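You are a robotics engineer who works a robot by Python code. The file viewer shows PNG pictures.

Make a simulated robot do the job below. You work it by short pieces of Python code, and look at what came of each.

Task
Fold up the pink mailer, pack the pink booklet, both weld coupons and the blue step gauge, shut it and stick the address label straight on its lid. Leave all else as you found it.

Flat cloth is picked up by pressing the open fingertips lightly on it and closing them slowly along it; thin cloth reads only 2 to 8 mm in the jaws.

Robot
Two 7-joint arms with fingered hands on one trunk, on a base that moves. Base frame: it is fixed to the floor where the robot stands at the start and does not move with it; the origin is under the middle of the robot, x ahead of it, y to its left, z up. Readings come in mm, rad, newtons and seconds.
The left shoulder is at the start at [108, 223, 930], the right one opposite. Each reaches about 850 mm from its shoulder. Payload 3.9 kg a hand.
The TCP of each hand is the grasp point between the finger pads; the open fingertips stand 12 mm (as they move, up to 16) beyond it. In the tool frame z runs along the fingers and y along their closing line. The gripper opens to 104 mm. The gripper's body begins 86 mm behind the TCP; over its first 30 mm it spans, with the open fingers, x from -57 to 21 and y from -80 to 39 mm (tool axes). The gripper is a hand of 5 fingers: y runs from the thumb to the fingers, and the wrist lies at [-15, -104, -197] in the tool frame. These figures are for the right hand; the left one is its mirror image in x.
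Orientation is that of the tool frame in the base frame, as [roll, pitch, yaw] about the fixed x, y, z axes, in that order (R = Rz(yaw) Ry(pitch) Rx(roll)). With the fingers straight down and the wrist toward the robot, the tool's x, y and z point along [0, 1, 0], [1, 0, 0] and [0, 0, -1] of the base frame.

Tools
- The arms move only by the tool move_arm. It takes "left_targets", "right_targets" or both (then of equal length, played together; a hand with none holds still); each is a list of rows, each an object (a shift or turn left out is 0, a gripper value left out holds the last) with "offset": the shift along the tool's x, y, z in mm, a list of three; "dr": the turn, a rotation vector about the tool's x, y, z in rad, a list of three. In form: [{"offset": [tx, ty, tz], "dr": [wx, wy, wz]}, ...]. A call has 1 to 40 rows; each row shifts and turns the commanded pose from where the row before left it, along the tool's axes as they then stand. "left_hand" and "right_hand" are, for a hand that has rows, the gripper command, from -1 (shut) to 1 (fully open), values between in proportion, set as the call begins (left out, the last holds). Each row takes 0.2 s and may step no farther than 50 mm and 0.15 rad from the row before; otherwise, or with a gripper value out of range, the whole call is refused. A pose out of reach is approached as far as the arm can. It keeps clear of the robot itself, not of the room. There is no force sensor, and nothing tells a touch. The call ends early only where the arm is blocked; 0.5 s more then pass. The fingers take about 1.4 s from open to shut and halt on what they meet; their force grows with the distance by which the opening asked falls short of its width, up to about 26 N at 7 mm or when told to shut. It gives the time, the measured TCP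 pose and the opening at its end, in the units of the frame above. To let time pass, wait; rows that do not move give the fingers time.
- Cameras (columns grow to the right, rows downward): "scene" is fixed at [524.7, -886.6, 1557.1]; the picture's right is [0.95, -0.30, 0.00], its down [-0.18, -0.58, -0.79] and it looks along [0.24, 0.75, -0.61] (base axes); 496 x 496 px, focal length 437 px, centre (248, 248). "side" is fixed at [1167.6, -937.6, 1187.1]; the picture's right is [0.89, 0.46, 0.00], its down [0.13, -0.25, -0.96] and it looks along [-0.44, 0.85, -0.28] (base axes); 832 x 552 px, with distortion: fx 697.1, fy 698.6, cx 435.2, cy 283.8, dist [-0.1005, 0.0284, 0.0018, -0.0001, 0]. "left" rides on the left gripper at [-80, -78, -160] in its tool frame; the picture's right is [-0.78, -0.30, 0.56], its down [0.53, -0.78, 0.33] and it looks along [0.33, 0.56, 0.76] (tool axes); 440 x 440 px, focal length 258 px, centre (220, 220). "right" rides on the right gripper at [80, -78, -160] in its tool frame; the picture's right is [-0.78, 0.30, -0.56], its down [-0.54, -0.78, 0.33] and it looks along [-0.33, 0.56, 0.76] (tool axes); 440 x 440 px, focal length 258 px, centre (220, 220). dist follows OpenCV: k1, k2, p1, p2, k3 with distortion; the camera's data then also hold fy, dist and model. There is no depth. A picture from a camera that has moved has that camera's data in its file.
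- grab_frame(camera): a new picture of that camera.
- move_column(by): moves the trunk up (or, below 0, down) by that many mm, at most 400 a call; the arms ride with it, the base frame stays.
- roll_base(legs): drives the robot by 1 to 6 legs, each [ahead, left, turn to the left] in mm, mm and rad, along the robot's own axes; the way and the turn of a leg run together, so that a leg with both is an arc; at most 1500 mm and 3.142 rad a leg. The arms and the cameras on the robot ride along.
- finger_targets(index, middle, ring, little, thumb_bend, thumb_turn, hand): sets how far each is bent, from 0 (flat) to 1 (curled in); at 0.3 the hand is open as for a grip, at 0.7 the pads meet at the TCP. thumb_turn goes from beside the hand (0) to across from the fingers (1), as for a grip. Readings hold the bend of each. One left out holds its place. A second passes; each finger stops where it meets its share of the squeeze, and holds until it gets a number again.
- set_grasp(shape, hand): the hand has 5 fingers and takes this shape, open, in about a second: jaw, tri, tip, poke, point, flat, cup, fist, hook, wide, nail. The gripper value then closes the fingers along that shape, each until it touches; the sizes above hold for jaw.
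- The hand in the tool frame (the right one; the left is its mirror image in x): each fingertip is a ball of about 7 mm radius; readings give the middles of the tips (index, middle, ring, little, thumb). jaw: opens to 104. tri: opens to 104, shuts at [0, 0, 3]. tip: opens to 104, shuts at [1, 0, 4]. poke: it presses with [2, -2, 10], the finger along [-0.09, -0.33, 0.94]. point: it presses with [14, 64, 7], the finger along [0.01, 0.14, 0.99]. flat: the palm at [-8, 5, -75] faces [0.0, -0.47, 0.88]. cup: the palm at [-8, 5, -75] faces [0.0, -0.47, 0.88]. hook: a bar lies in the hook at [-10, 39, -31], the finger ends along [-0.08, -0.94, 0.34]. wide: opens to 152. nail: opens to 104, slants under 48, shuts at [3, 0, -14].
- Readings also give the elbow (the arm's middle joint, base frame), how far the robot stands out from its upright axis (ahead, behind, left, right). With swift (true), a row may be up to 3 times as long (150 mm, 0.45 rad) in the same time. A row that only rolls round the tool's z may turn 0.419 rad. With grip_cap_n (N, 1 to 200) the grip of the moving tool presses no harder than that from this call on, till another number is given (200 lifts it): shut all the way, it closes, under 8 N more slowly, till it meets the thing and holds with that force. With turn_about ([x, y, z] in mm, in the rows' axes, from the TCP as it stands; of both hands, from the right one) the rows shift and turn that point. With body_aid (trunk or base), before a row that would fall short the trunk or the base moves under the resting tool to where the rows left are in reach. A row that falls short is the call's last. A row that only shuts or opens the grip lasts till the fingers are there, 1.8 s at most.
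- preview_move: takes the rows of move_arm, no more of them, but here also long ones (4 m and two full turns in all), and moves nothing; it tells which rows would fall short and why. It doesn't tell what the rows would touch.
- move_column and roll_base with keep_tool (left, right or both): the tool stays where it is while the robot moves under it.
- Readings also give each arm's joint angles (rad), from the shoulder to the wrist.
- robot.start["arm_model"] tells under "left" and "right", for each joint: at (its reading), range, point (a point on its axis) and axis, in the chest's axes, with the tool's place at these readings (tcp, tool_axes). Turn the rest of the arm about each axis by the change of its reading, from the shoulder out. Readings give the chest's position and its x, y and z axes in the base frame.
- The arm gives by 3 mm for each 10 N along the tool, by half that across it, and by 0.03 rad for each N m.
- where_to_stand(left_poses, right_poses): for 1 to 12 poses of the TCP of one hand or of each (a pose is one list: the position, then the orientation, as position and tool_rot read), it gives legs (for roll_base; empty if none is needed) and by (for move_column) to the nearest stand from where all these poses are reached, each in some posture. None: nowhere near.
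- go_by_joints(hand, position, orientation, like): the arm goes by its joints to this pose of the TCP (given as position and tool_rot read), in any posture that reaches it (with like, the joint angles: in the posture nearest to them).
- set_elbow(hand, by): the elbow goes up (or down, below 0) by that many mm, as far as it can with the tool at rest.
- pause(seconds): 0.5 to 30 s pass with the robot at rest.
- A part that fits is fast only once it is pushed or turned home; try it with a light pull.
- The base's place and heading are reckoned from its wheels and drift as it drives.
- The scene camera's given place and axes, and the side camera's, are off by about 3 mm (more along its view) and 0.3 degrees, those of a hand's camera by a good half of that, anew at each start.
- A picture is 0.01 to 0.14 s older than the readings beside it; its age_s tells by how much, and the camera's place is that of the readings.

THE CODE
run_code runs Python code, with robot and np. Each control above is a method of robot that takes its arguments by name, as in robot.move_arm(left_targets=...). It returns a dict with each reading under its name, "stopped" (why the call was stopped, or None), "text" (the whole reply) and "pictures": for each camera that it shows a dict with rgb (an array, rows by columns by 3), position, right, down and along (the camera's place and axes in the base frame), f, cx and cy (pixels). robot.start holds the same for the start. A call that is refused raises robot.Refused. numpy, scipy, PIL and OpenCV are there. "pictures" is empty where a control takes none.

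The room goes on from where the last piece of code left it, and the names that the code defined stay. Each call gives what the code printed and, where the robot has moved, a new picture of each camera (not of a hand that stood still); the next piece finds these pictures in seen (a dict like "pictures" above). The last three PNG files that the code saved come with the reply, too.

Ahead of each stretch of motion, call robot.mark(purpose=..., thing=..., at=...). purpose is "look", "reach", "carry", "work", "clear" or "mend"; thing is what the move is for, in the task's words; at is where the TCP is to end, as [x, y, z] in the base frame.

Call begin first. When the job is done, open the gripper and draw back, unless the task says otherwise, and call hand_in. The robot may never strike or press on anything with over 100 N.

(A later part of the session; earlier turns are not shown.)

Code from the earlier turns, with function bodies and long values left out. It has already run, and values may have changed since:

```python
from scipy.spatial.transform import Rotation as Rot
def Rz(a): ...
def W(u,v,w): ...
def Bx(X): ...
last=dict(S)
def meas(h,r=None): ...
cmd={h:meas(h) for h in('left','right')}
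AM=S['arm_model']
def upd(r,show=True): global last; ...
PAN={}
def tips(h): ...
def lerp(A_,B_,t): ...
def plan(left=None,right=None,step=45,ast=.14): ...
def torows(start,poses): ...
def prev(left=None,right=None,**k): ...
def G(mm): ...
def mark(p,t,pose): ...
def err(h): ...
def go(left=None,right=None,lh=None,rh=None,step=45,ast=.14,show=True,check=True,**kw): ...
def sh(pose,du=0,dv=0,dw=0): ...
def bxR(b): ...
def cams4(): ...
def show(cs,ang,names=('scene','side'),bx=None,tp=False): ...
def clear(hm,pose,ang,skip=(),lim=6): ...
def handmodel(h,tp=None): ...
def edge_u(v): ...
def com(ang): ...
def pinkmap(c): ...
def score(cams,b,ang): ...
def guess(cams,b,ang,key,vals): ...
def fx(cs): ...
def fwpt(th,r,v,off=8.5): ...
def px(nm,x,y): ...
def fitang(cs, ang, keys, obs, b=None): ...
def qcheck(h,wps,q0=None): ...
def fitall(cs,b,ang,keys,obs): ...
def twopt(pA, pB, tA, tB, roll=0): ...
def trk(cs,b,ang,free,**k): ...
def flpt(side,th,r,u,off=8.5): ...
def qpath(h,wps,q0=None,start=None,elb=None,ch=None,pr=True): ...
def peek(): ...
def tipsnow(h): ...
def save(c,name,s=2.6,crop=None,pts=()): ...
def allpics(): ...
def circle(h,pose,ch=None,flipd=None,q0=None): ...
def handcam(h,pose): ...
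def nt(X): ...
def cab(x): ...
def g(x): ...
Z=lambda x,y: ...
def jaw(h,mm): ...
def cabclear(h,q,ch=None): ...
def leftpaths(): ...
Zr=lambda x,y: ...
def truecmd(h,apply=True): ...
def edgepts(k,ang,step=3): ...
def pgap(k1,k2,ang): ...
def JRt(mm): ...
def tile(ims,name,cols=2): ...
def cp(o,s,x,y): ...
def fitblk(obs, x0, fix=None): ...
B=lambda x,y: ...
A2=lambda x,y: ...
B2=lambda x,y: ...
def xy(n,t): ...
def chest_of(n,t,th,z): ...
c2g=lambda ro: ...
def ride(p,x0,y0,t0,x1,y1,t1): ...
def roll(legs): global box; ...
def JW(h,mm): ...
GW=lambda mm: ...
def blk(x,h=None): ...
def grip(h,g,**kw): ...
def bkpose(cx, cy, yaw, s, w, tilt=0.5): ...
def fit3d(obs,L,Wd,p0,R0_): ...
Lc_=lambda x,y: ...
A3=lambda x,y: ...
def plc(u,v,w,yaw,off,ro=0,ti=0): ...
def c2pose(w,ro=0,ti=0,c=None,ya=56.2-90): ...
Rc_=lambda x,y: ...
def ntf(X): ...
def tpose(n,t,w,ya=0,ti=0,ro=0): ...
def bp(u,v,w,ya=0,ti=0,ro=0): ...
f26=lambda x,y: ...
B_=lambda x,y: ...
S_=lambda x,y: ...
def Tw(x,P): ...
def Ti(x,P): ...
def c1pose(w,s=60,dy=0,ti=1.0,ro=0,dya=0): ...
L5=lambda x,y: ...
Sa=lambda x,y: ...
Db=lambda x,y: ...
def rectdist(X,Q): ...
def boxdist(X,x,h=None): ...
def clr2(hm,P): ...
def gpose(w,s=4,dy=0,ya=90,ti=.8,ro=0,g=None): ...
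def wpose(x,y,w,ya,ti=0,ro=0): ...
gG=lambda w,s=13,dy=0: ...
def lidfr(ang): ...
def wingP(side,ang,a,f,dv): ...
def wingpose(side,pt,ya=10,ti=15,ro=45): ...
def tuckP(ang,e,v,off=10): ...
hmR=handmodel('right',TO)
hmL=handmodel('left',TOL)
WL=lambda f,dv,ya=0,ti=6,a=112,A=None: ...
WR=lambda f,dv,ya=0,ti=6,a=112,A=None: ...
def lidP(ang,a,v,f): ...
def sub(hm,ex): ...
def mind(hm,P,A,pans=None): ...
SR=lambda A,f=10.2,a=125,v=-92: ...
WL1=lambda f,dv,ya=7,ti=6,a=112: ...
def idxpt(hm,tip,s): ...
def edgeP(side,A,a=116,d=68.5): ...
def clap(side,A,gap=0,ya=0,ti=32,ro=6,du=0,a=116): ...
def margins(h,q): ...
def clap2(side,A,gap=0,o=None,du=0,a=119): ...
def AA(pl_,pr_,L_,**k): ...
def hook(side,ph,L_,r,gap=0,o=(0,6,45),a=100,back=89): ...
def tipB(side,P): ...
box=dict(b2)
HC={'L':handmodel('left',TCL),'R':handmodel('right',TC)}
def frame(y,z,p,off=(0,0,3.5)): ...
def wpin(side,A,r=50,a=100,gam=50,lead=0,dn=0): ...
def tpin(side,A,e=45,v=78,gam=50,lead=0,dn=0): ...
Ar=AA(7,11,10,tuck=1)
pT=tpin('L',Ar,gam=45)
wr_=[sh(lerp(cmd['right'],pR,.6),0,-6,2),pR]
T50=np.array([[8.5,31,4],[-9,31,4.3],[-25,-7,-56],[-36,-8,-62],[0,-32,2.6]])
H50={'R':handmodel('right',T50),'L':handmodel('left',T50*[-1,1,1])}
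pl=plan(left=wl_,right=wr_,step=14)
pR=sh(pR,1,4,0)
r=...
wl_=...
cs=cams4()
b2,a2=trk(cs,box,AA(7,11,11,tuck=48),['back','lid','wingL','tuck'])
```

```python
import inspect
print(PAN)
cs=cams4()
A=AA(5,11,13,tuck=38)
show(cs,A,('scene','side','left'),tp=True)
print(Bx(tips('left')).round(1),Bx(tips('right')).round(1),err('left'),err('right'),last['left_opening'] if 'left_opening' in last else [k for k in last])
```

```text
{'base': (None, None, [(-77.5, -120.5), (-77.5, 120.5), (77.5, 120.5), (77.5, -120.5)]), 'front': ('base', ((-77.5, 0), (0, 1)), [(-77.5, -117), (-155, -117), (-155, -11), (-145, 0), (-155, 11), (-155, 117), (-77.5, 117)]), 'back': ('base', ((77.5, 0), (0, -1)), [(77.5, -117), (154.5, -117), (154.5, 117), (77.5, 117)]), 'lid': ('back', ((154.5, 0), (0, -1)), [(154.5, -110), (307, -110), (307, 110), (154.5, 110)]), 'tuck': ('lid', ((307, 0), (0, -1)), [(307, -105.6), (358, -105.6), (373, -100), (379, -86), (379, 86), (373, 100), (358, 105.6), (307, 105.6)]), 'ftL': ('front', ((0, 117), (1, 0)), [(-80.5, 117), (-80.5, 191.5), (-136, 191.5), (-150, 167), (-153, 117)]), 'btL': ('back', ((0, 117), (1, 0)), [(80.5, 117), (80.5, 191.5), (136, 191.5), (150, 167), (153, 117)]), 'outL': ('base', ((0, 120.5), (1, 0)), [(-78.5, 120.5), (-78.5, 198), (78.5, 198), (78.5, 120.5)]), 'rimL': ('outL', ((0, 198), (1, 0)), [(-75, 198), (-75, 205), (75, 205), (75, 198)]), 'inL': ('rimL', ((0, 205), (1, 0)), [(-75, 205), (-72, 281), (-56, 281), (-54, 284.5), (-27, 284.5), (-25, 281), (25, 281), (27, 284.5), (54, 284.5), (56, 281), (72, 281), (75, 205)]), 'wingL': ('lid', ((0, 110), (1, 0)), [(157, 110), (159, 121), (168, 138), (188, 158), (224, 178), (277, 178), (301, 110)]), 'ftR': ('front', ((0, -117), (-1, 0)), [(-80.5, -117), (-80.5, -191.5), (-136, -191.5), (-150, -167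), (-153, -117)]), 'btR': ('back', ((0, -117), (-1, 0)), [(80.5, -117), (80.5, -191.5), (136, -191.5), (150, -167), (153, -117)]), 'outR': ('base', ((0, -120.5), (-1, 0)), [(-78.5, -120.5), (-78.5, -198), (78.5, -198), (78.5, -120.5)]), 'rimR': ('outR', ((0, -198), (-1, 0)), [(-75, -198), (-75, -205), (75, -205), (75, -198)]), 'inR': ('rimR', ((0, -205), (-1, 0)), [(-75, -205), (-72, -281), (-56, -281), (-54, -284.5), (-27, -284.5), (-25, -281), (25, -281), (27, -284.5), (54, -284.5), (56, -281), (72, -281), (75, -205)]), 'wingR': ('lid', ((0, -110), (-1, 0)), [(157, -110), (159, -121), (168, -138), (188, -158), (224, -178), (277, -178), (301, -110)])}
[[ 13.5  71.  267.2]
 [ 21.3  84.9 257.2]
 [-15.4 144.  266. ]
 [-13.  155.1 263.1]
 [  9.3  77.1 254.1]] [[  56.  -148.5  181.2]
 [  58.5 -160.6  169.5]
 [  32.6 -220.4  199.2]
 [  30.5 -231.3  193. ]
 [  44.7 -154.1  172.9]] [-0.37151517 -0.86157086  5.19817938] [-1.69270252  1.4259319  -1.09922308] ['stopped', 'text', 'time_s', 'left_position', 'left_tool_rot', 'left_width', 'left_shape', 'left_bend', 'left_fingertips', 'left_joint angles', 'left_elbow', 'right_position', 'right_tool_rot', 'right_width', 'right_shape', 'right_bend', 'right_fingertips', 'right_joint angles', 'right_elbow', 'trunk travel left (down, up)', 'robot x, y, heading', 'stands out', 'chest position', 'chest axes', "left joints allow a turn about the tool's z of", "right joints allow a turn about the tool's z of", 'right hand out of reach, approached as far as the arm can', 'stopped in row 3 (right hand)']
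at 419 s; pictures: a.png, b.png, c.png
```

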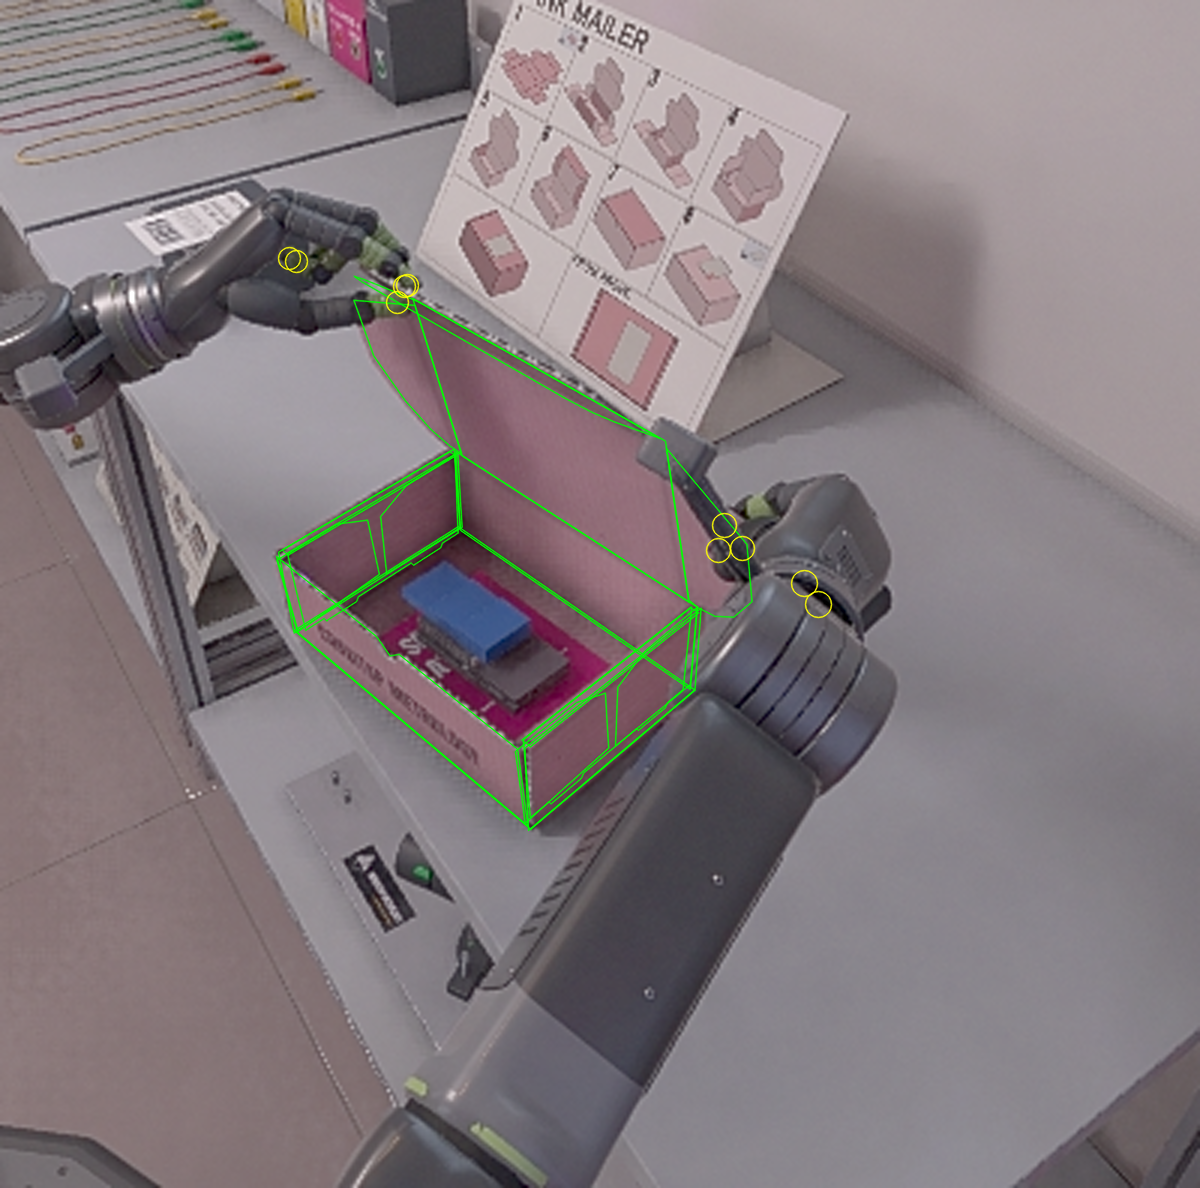

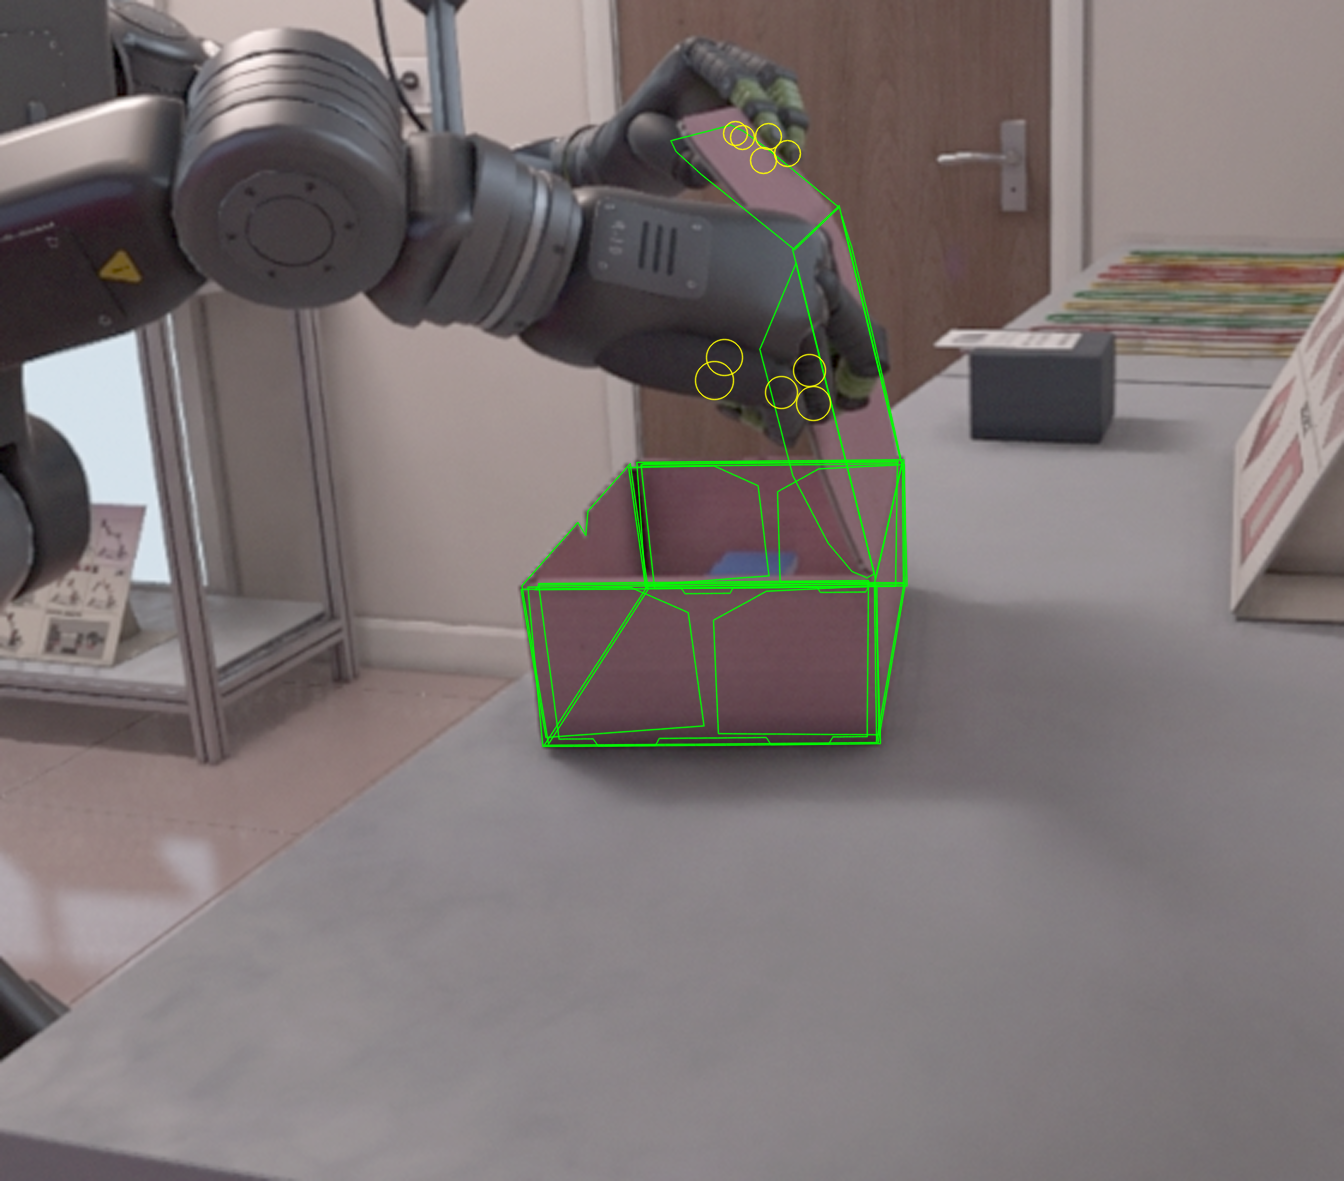

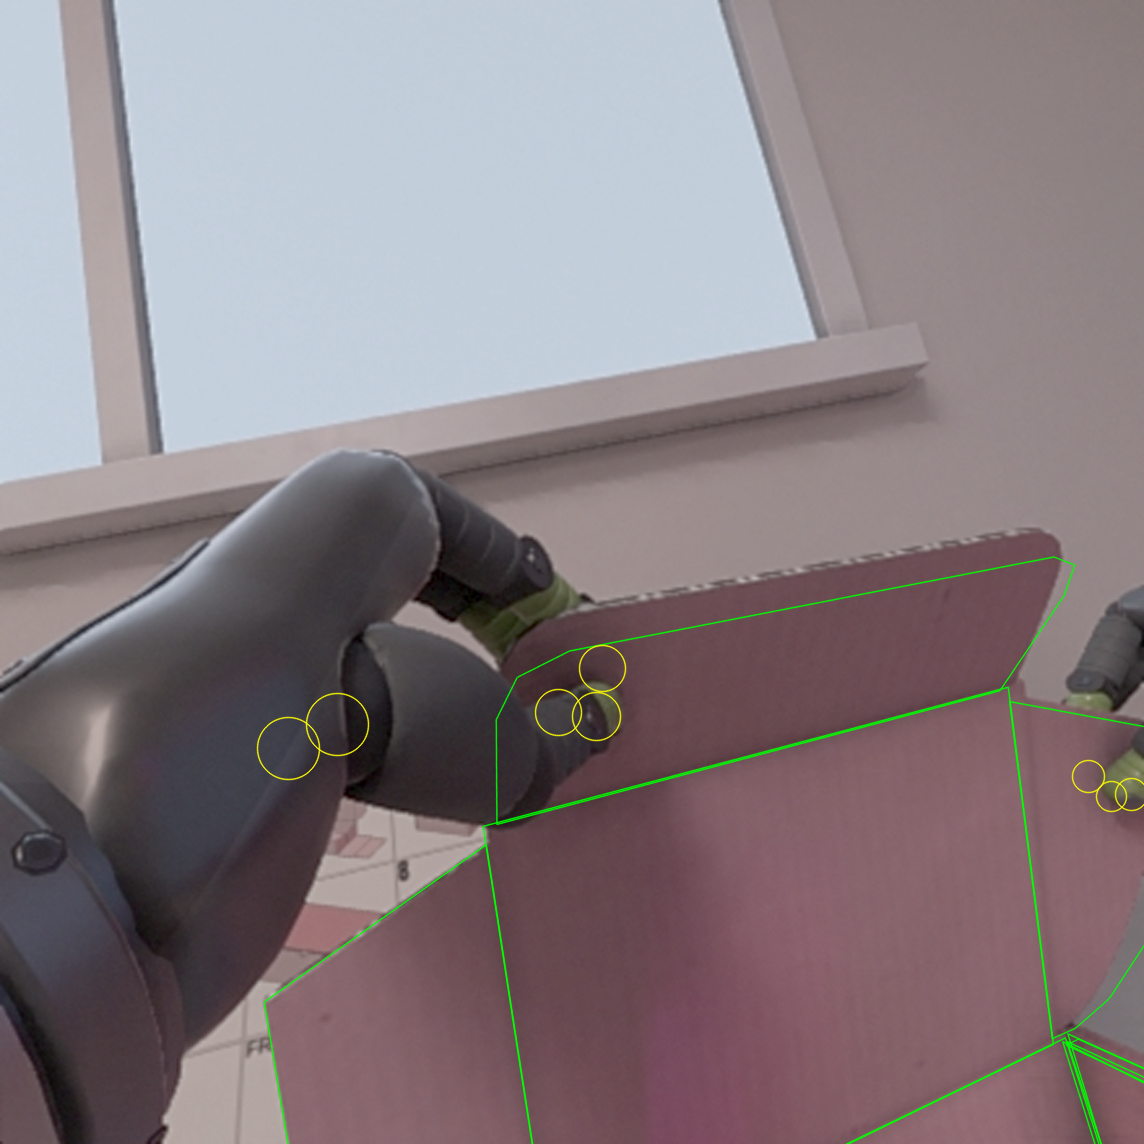

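```python
truecmd('left',False); truecmd('right',False)
for h in ('left','right'):
    print(h,(Rot.from_matrix(meas(h)[1]@cmd[h][1].T).as_rotvec()@Rz(box['a'])*57.3).round(1), np.round(last[h+'_joint angles'],2), margins(h,np.array(last[h+'_joint angles'])),last[h+'_width'],last[h+'_bend'])
A=AA(5,8,13,tuck=30)
show(cs,A,('right','side','left'),tp=True)
```

```text
left true cmd - mine [ 0.8 -1.1 -0.5]
right true cmd - mine [0.2 0.3 0.4]
left [ 0.3 -0.2  0.6] [ 1.06  0.59 -1.17  1.95 -0.59 -0.72  1.89] j4 0.56 0.7 [0.68, 0.71, 1.0, 1.0, 0.69, 1.0]
right [0.1 0.1 0.4] [ 1.14  0.85 -0.85  1.31  1.7  -0.78  0.42] j5 1.17 0.1 [0.71, 0.7, 1.0, 1.0, 0.69, 1.0]
at 419 s; pictures: scene, side, a.png, b.png, c.png
```

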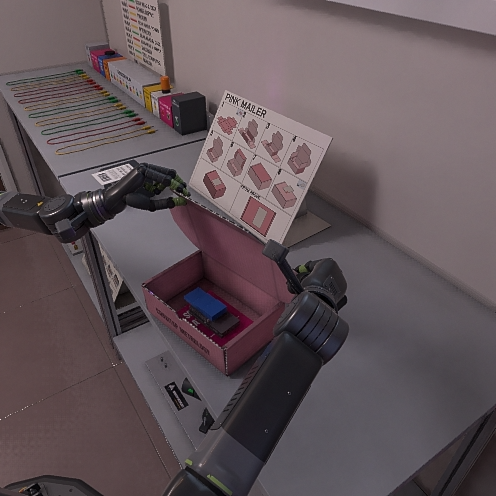

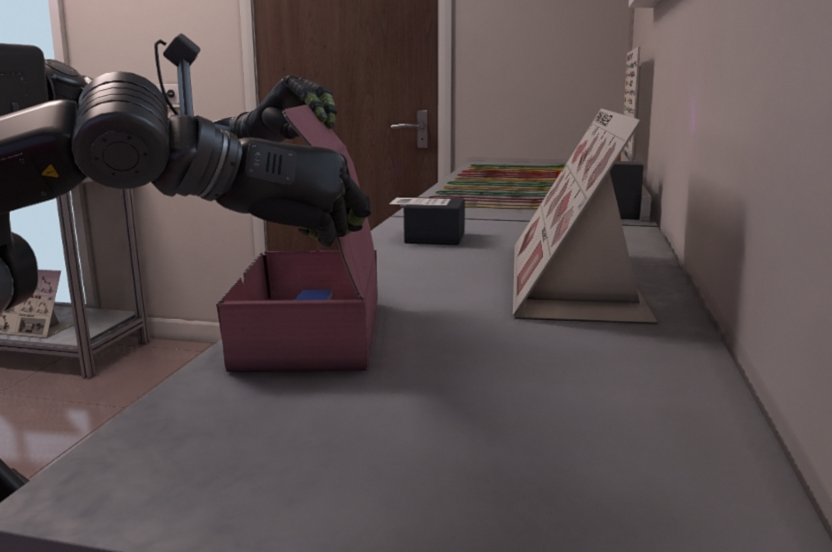

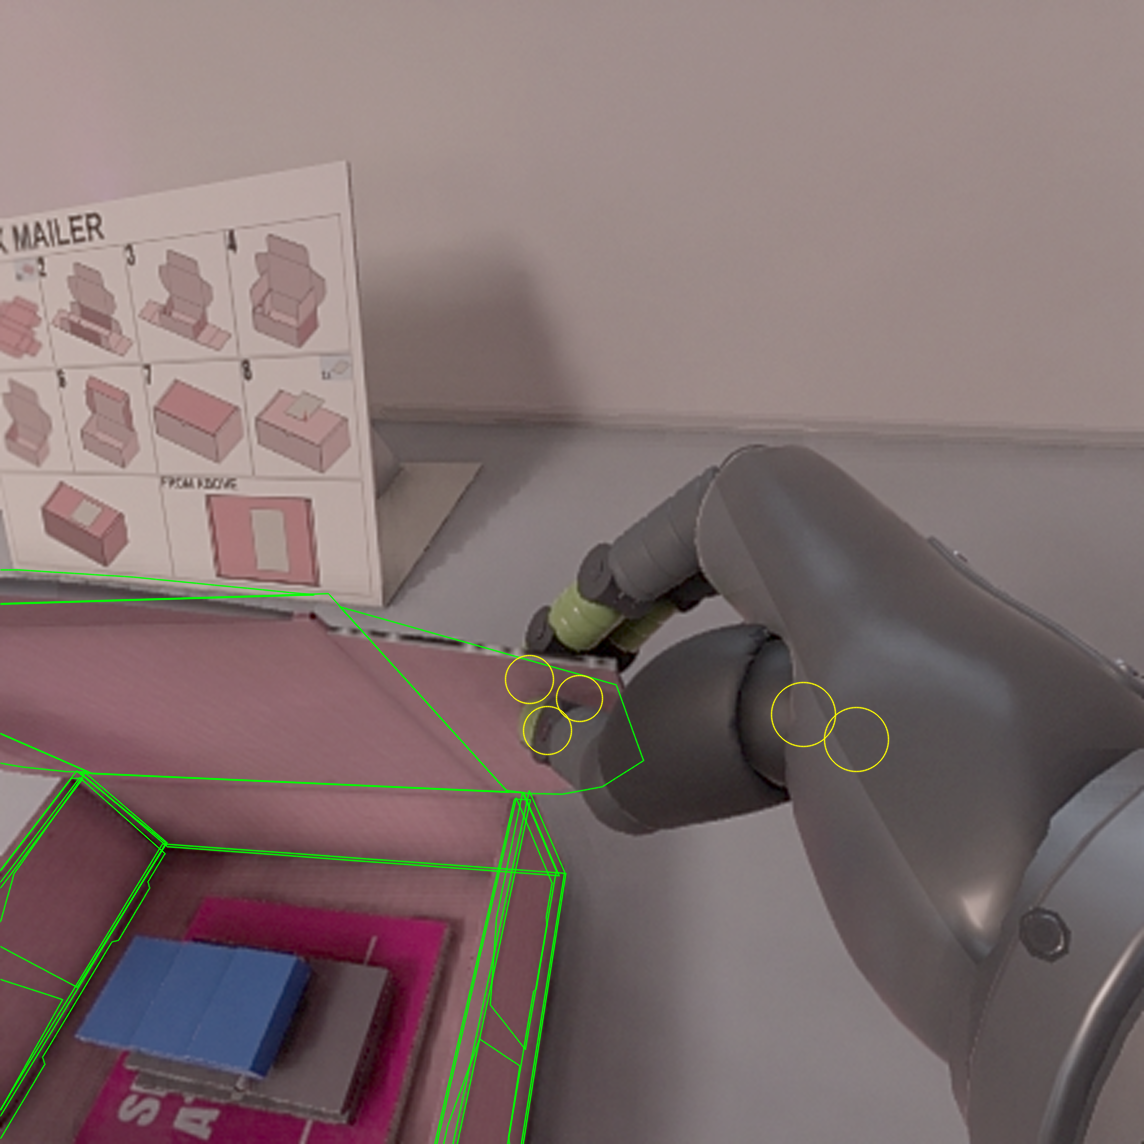

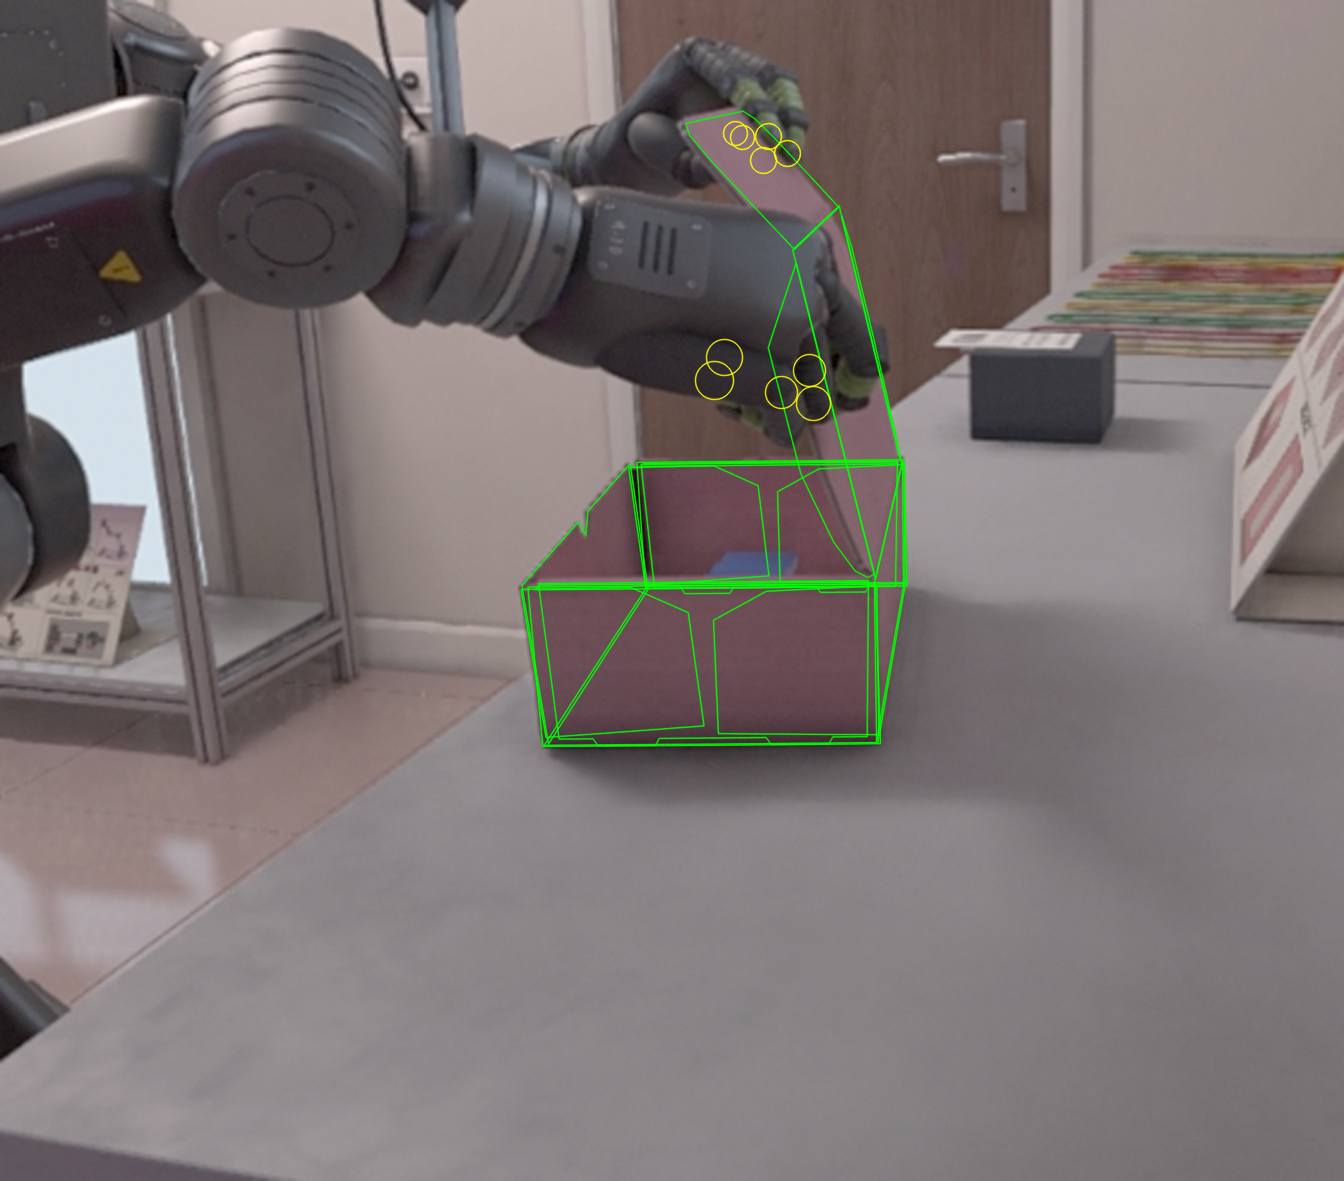

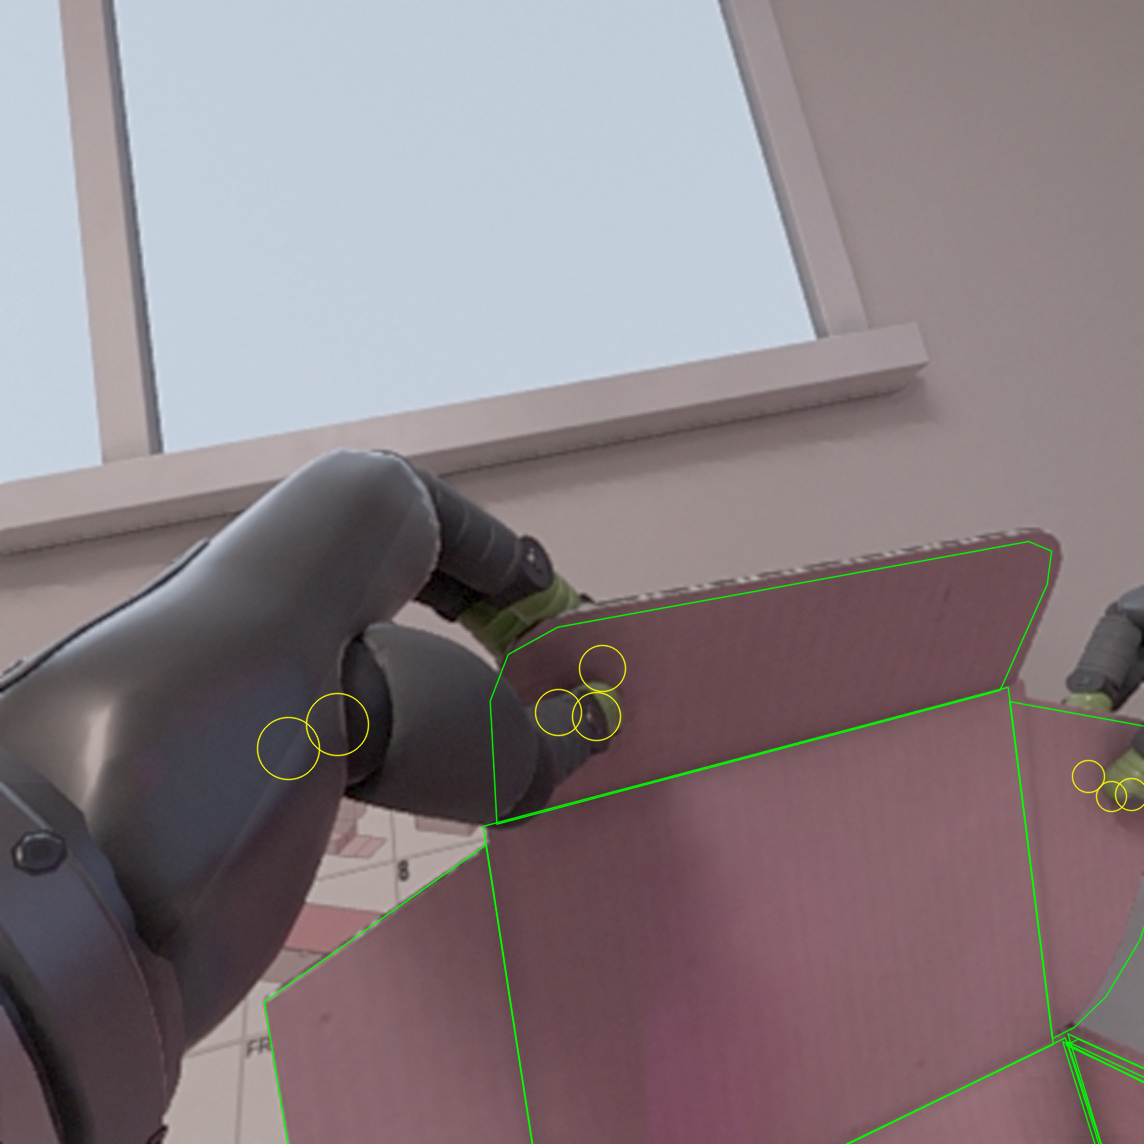

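```python
r=robot.grab_frame(camera='left'); print([k for k in r]); print(r['text'][:1500])
```

```text
['stopped', 'text', 'taken', 'pictures']
taken
at 419 s; pictures: none, as the robot has not moved
```

```python
def fresh(h):
    pc=robot.grab_frame(camera=h)['pictures'][h]
    s=1 if h=='left' else -1
    Cc=np.array([[-0.78,-0.30*s,0.56*s],[0.53*s,-0.78,0.33],[0.33*s,0.56,0.76]]).T
    Cw=np.array([pc['right'],pc['down'],pc['along']]).T
    return np.array(pc['position']),Cw
for h,s in(('left',-1),('right',1)):
    pc,_=fresh(h); p,R=meas(h); print(h,((pc-p)@R).round(1), ((pc-cmd[h][0])@cmd[h][1]).round(1))
```

```text
left [ -80.3  -77.1 -161.1] [ -84.4  -73.  -161.3]
right [  80.5  -76.2 -159.4] [  80.1  -77.5 -158.7]
at 419 s; pictures: none, as the robot has not moved
```

```python
wp=[tpin('L',AA(7,11,12,tuck=t_),gam=45,lead=6) for t_ in (53,59,65)]
robot.mark(purpose='work',thing='pink mailer',at=[float(x) for x in wp[-1][0]])
go(left=wp+[wp[-1]],step=6,ast=.06)
cs=cams4()
A=AA(5,8,13,tuck=48)
show(cs,A,('scene','side','left'),tp=True)
print(Bx(tips('left')).round(1),last['left_bend'])
```

```text
t 421.2 stopped: None
left box [  4.6  80.4 243.1] err(box) [ 0.9 -0.1  4.2] rot 0.6 w 0.2 q [ 0.87  0.54 -1.09  1.84 -1.31 -0.61  2.21] elb [176.  48. 990.]
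right box [  52.5 -156.   176.7] err(box) [-1.4  1.6 -0.8] rot 0.5 w 0.1 q [ 1.14  0.85 -0.85  1.31  1.7  -0.78  0.42] elb [ 464. -736. 1090.]
[[  1.9  71.4 250.2]
 [ 15.   86.8 245.5]
 [-23.3 144.8 241.9]
 [-20.2 155.9 239.9]
 [  5.5  78.7 236. ]] [0.69, 0.71, 1.0, 1.0, 0.7, 1.0]
at 421 s; pictures: scene, left, side, a.png, b.png, c.png
```

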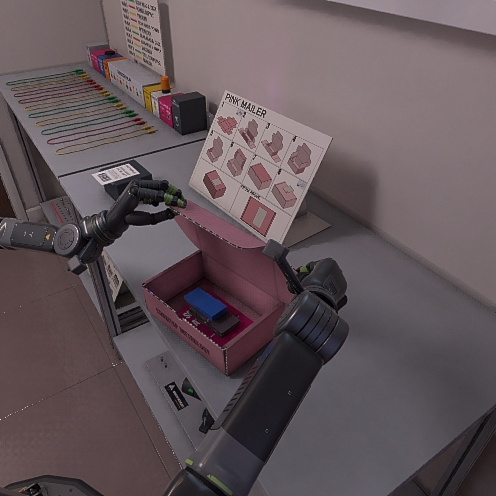

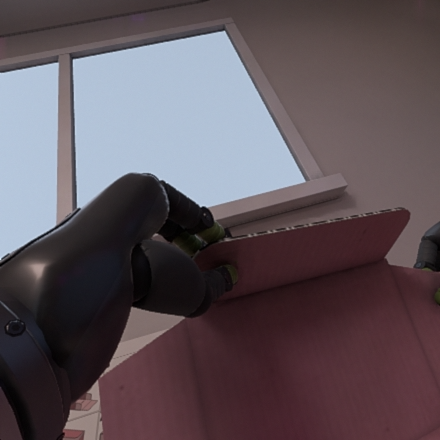

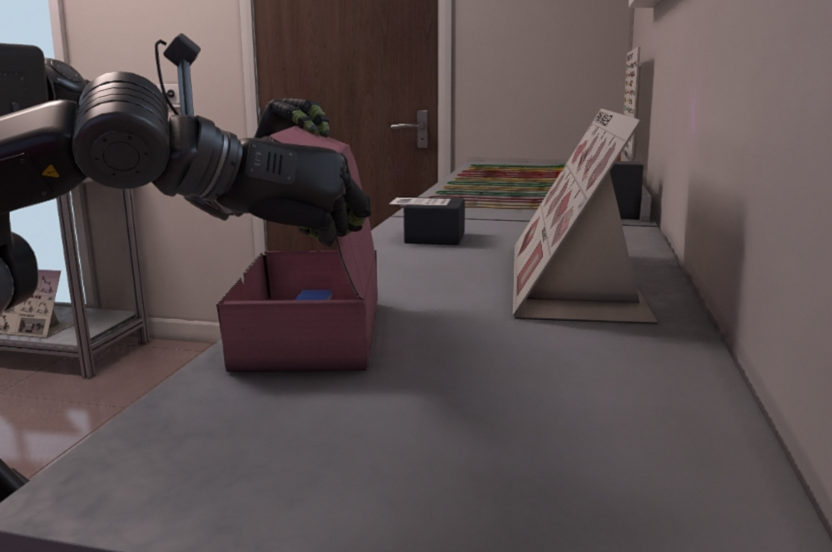

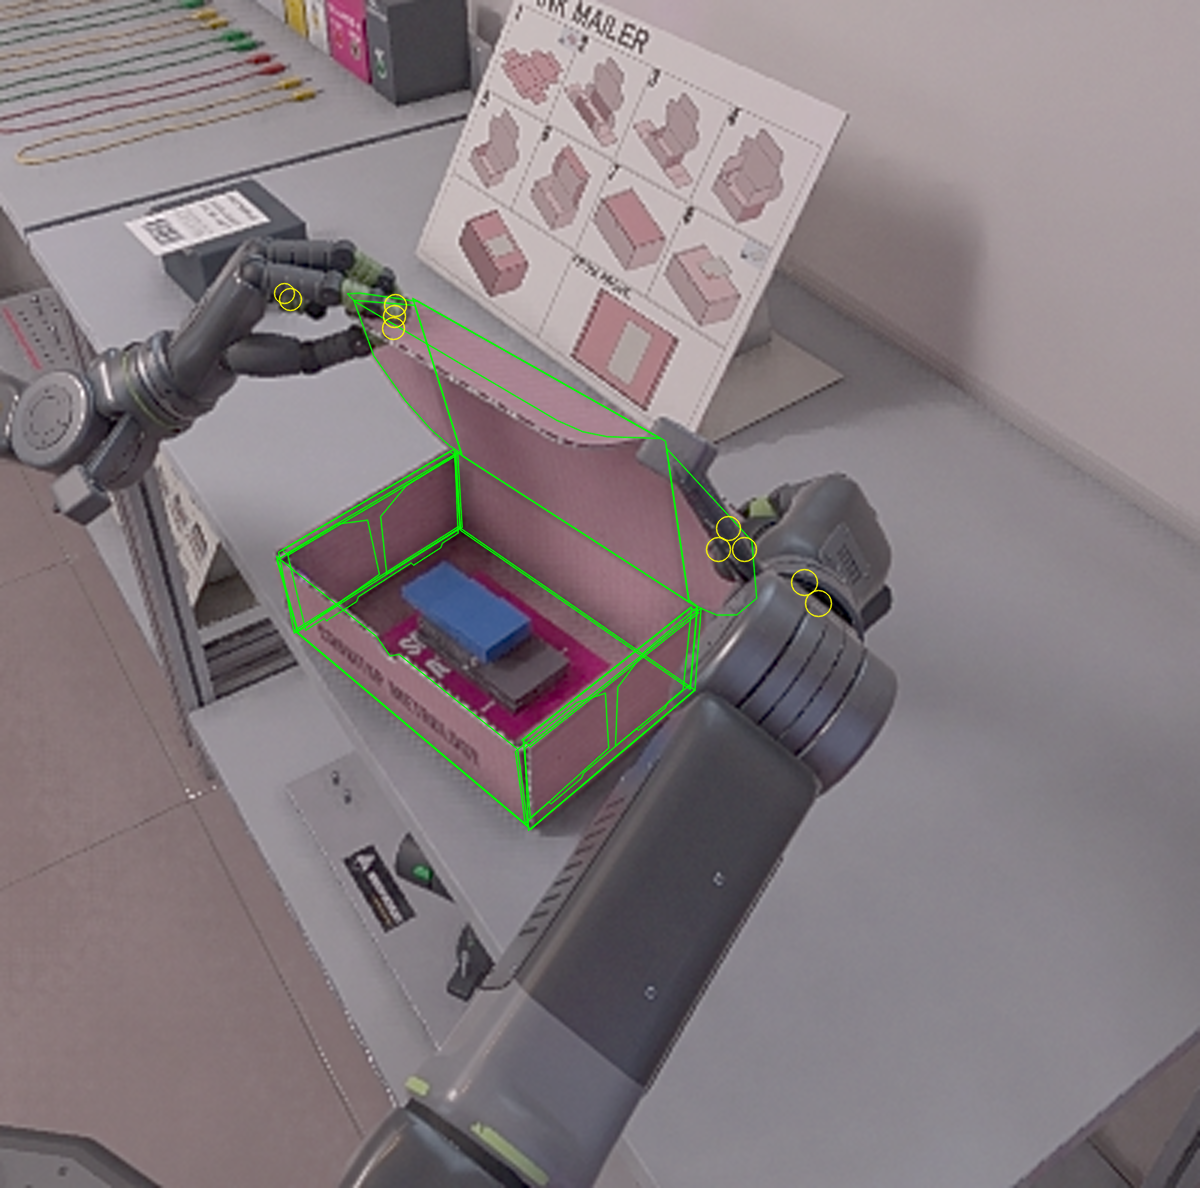

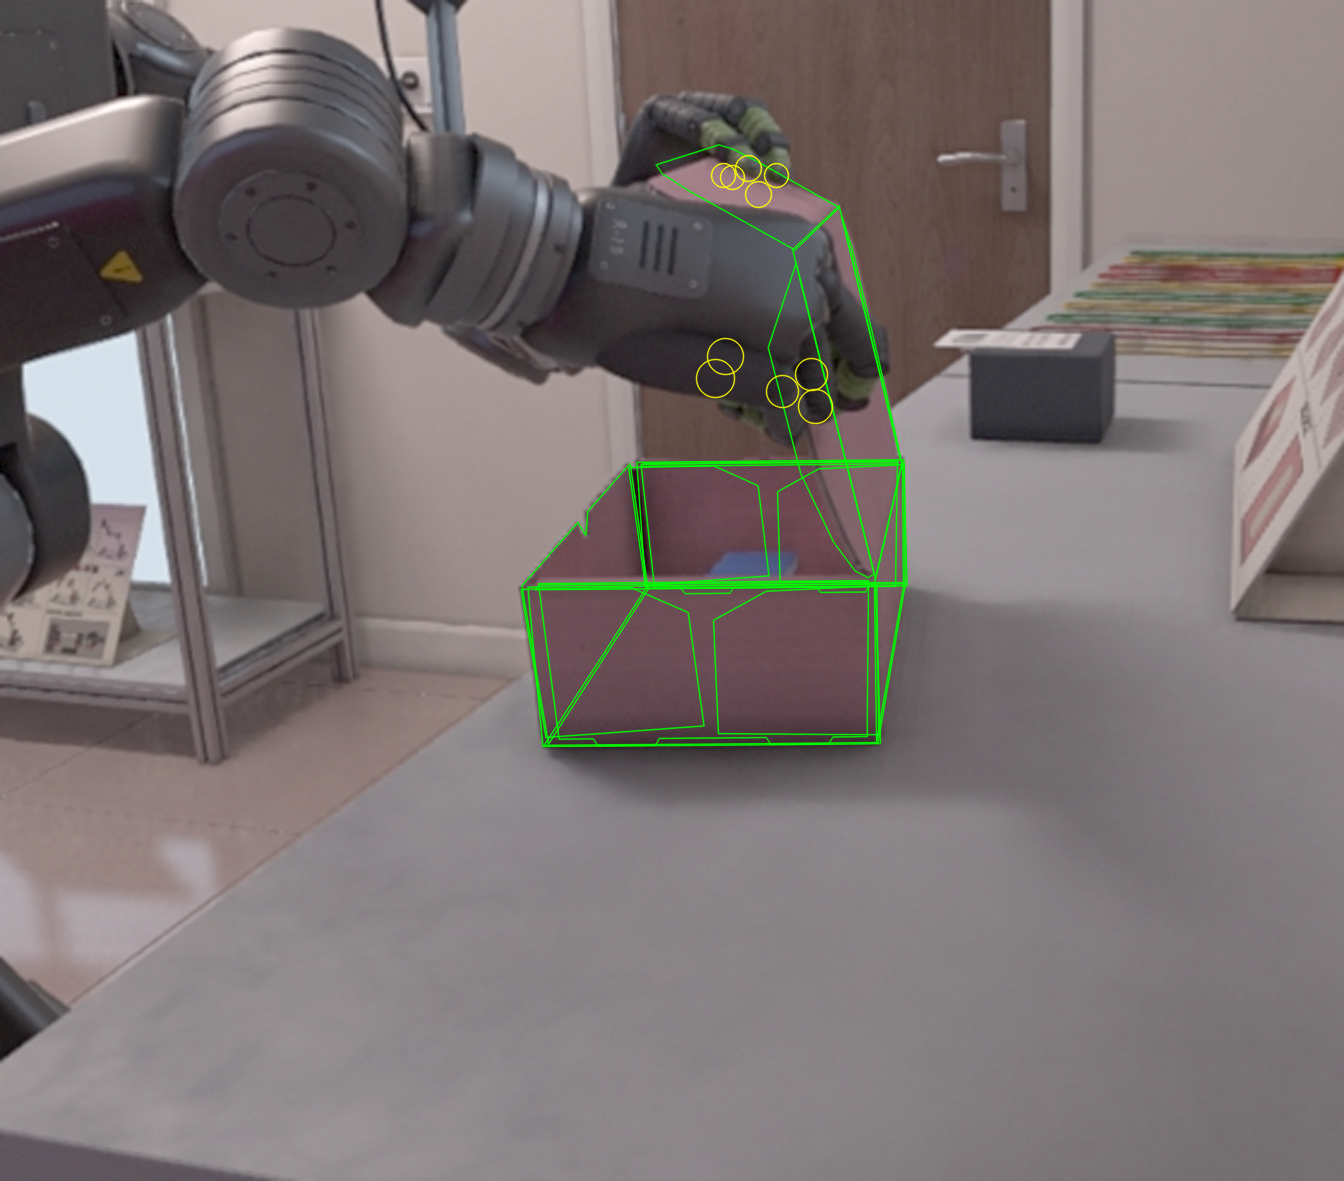

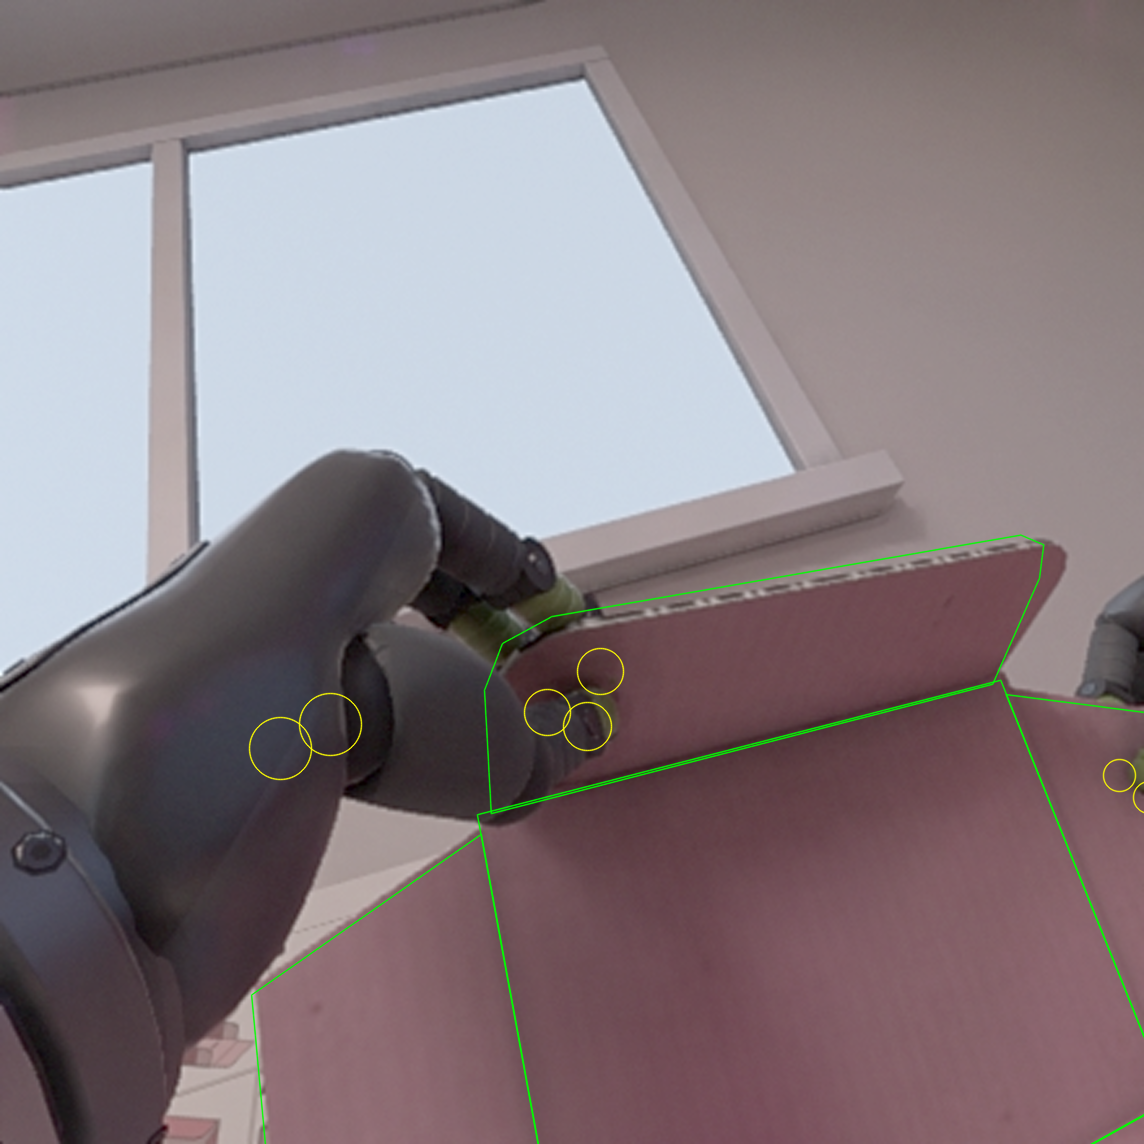

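```python
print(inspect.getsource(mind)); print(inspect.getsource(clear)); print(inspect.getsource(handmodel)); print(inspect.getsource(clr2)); print(AM['left']['range'])
wp=[tpin('L',AA(7,11,12,tuck=t_),gam=45,lead=l_) for t_,l_ in ((75,4),(85,2),(95,0),(104,-3))]
qpath('left',wp); prev(left=wp,step=8,ast=.08)
print(type(HC),HC.keys() if isinstance(HC,dict) else len(HC))
```

```text
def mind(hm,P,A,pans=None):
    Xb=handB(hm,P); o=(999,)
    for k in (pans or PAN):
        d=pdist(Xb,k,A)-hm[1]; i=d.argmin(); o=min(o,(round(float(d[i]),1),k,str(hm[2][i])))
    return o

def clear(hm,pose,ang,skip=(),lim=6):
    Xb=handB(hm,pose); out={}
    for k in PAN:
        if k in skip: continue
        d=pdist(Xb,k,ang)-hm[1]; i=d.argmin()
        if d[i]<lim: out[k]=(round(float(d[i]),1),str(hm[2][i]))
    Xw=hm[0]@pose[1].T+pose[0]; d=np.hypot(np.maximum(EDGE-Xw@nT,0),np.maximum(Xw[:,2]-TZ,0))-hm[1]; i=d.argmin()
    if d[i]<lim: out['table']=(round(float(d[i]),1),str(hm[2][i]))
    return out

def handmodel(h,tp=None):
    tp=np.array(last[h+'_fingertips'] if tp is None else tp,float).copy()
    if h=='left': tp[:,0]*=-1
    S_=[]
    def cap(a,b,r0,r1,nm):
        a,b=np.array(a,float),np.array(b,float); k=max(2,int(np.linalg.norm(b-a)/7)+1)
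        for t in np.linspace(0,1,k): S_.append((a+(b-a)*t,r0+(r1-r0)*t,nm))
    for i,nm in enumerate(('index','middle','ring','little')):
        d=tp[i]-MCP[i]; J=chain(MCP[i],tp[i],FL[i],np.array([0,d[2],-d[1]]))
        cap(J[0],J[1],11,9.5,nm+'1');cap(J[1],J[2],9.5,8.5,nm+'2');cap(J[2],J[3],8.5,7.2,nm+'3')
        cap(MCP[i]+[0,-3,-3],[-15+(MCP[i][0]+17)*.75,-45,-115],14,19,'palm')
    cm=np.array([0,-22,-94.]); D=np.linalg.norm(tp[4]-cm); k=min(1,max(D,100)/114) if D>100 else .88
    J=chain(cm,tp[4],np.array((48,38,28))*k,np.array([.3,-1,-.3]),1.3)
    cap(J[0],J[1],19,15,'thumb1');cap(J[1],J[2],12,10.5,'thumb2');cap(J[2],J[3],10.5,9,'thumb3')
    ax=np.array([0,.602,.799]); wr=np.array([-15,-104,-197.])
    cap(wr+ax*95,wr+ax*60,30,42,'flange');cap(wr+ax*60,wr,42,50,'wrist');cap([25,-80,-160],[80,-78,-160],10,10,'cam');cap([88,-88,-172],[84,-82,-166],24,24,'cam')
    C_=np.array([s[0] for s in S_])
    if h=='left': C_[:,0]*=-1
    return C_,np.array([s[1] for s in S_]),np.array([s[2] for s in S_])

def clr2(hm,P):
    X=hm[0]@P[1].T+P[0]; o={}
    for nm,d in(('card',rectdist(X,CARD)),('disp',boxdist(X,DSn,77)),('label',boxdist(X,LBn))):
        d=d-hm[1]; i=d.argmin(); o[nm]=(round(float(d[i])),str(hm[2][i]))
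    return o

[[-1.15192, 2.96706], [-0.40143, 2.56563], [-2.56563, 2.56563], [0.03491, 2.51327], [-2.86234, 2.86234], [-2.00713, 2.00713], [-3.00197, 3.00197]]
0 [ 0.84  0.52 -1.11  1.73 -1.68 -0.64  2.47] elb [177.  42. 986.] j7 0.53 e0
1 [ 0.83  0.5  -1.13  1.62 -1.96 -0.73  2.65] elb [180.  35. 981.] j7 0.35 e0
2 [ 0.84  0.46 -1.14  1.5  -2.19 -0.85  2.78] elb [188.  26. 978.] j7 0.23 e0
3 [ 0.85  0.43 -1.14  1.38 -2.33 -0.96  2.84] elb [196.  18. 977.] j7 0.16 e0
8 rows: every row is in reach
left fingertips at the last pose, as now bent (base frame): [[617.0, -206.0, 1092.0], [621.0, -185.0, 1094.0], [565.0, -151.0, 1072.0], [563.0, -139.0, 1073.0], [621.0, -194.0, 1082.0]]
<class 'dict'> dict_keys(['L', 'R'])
at 421 s; pictures: scene, side
```

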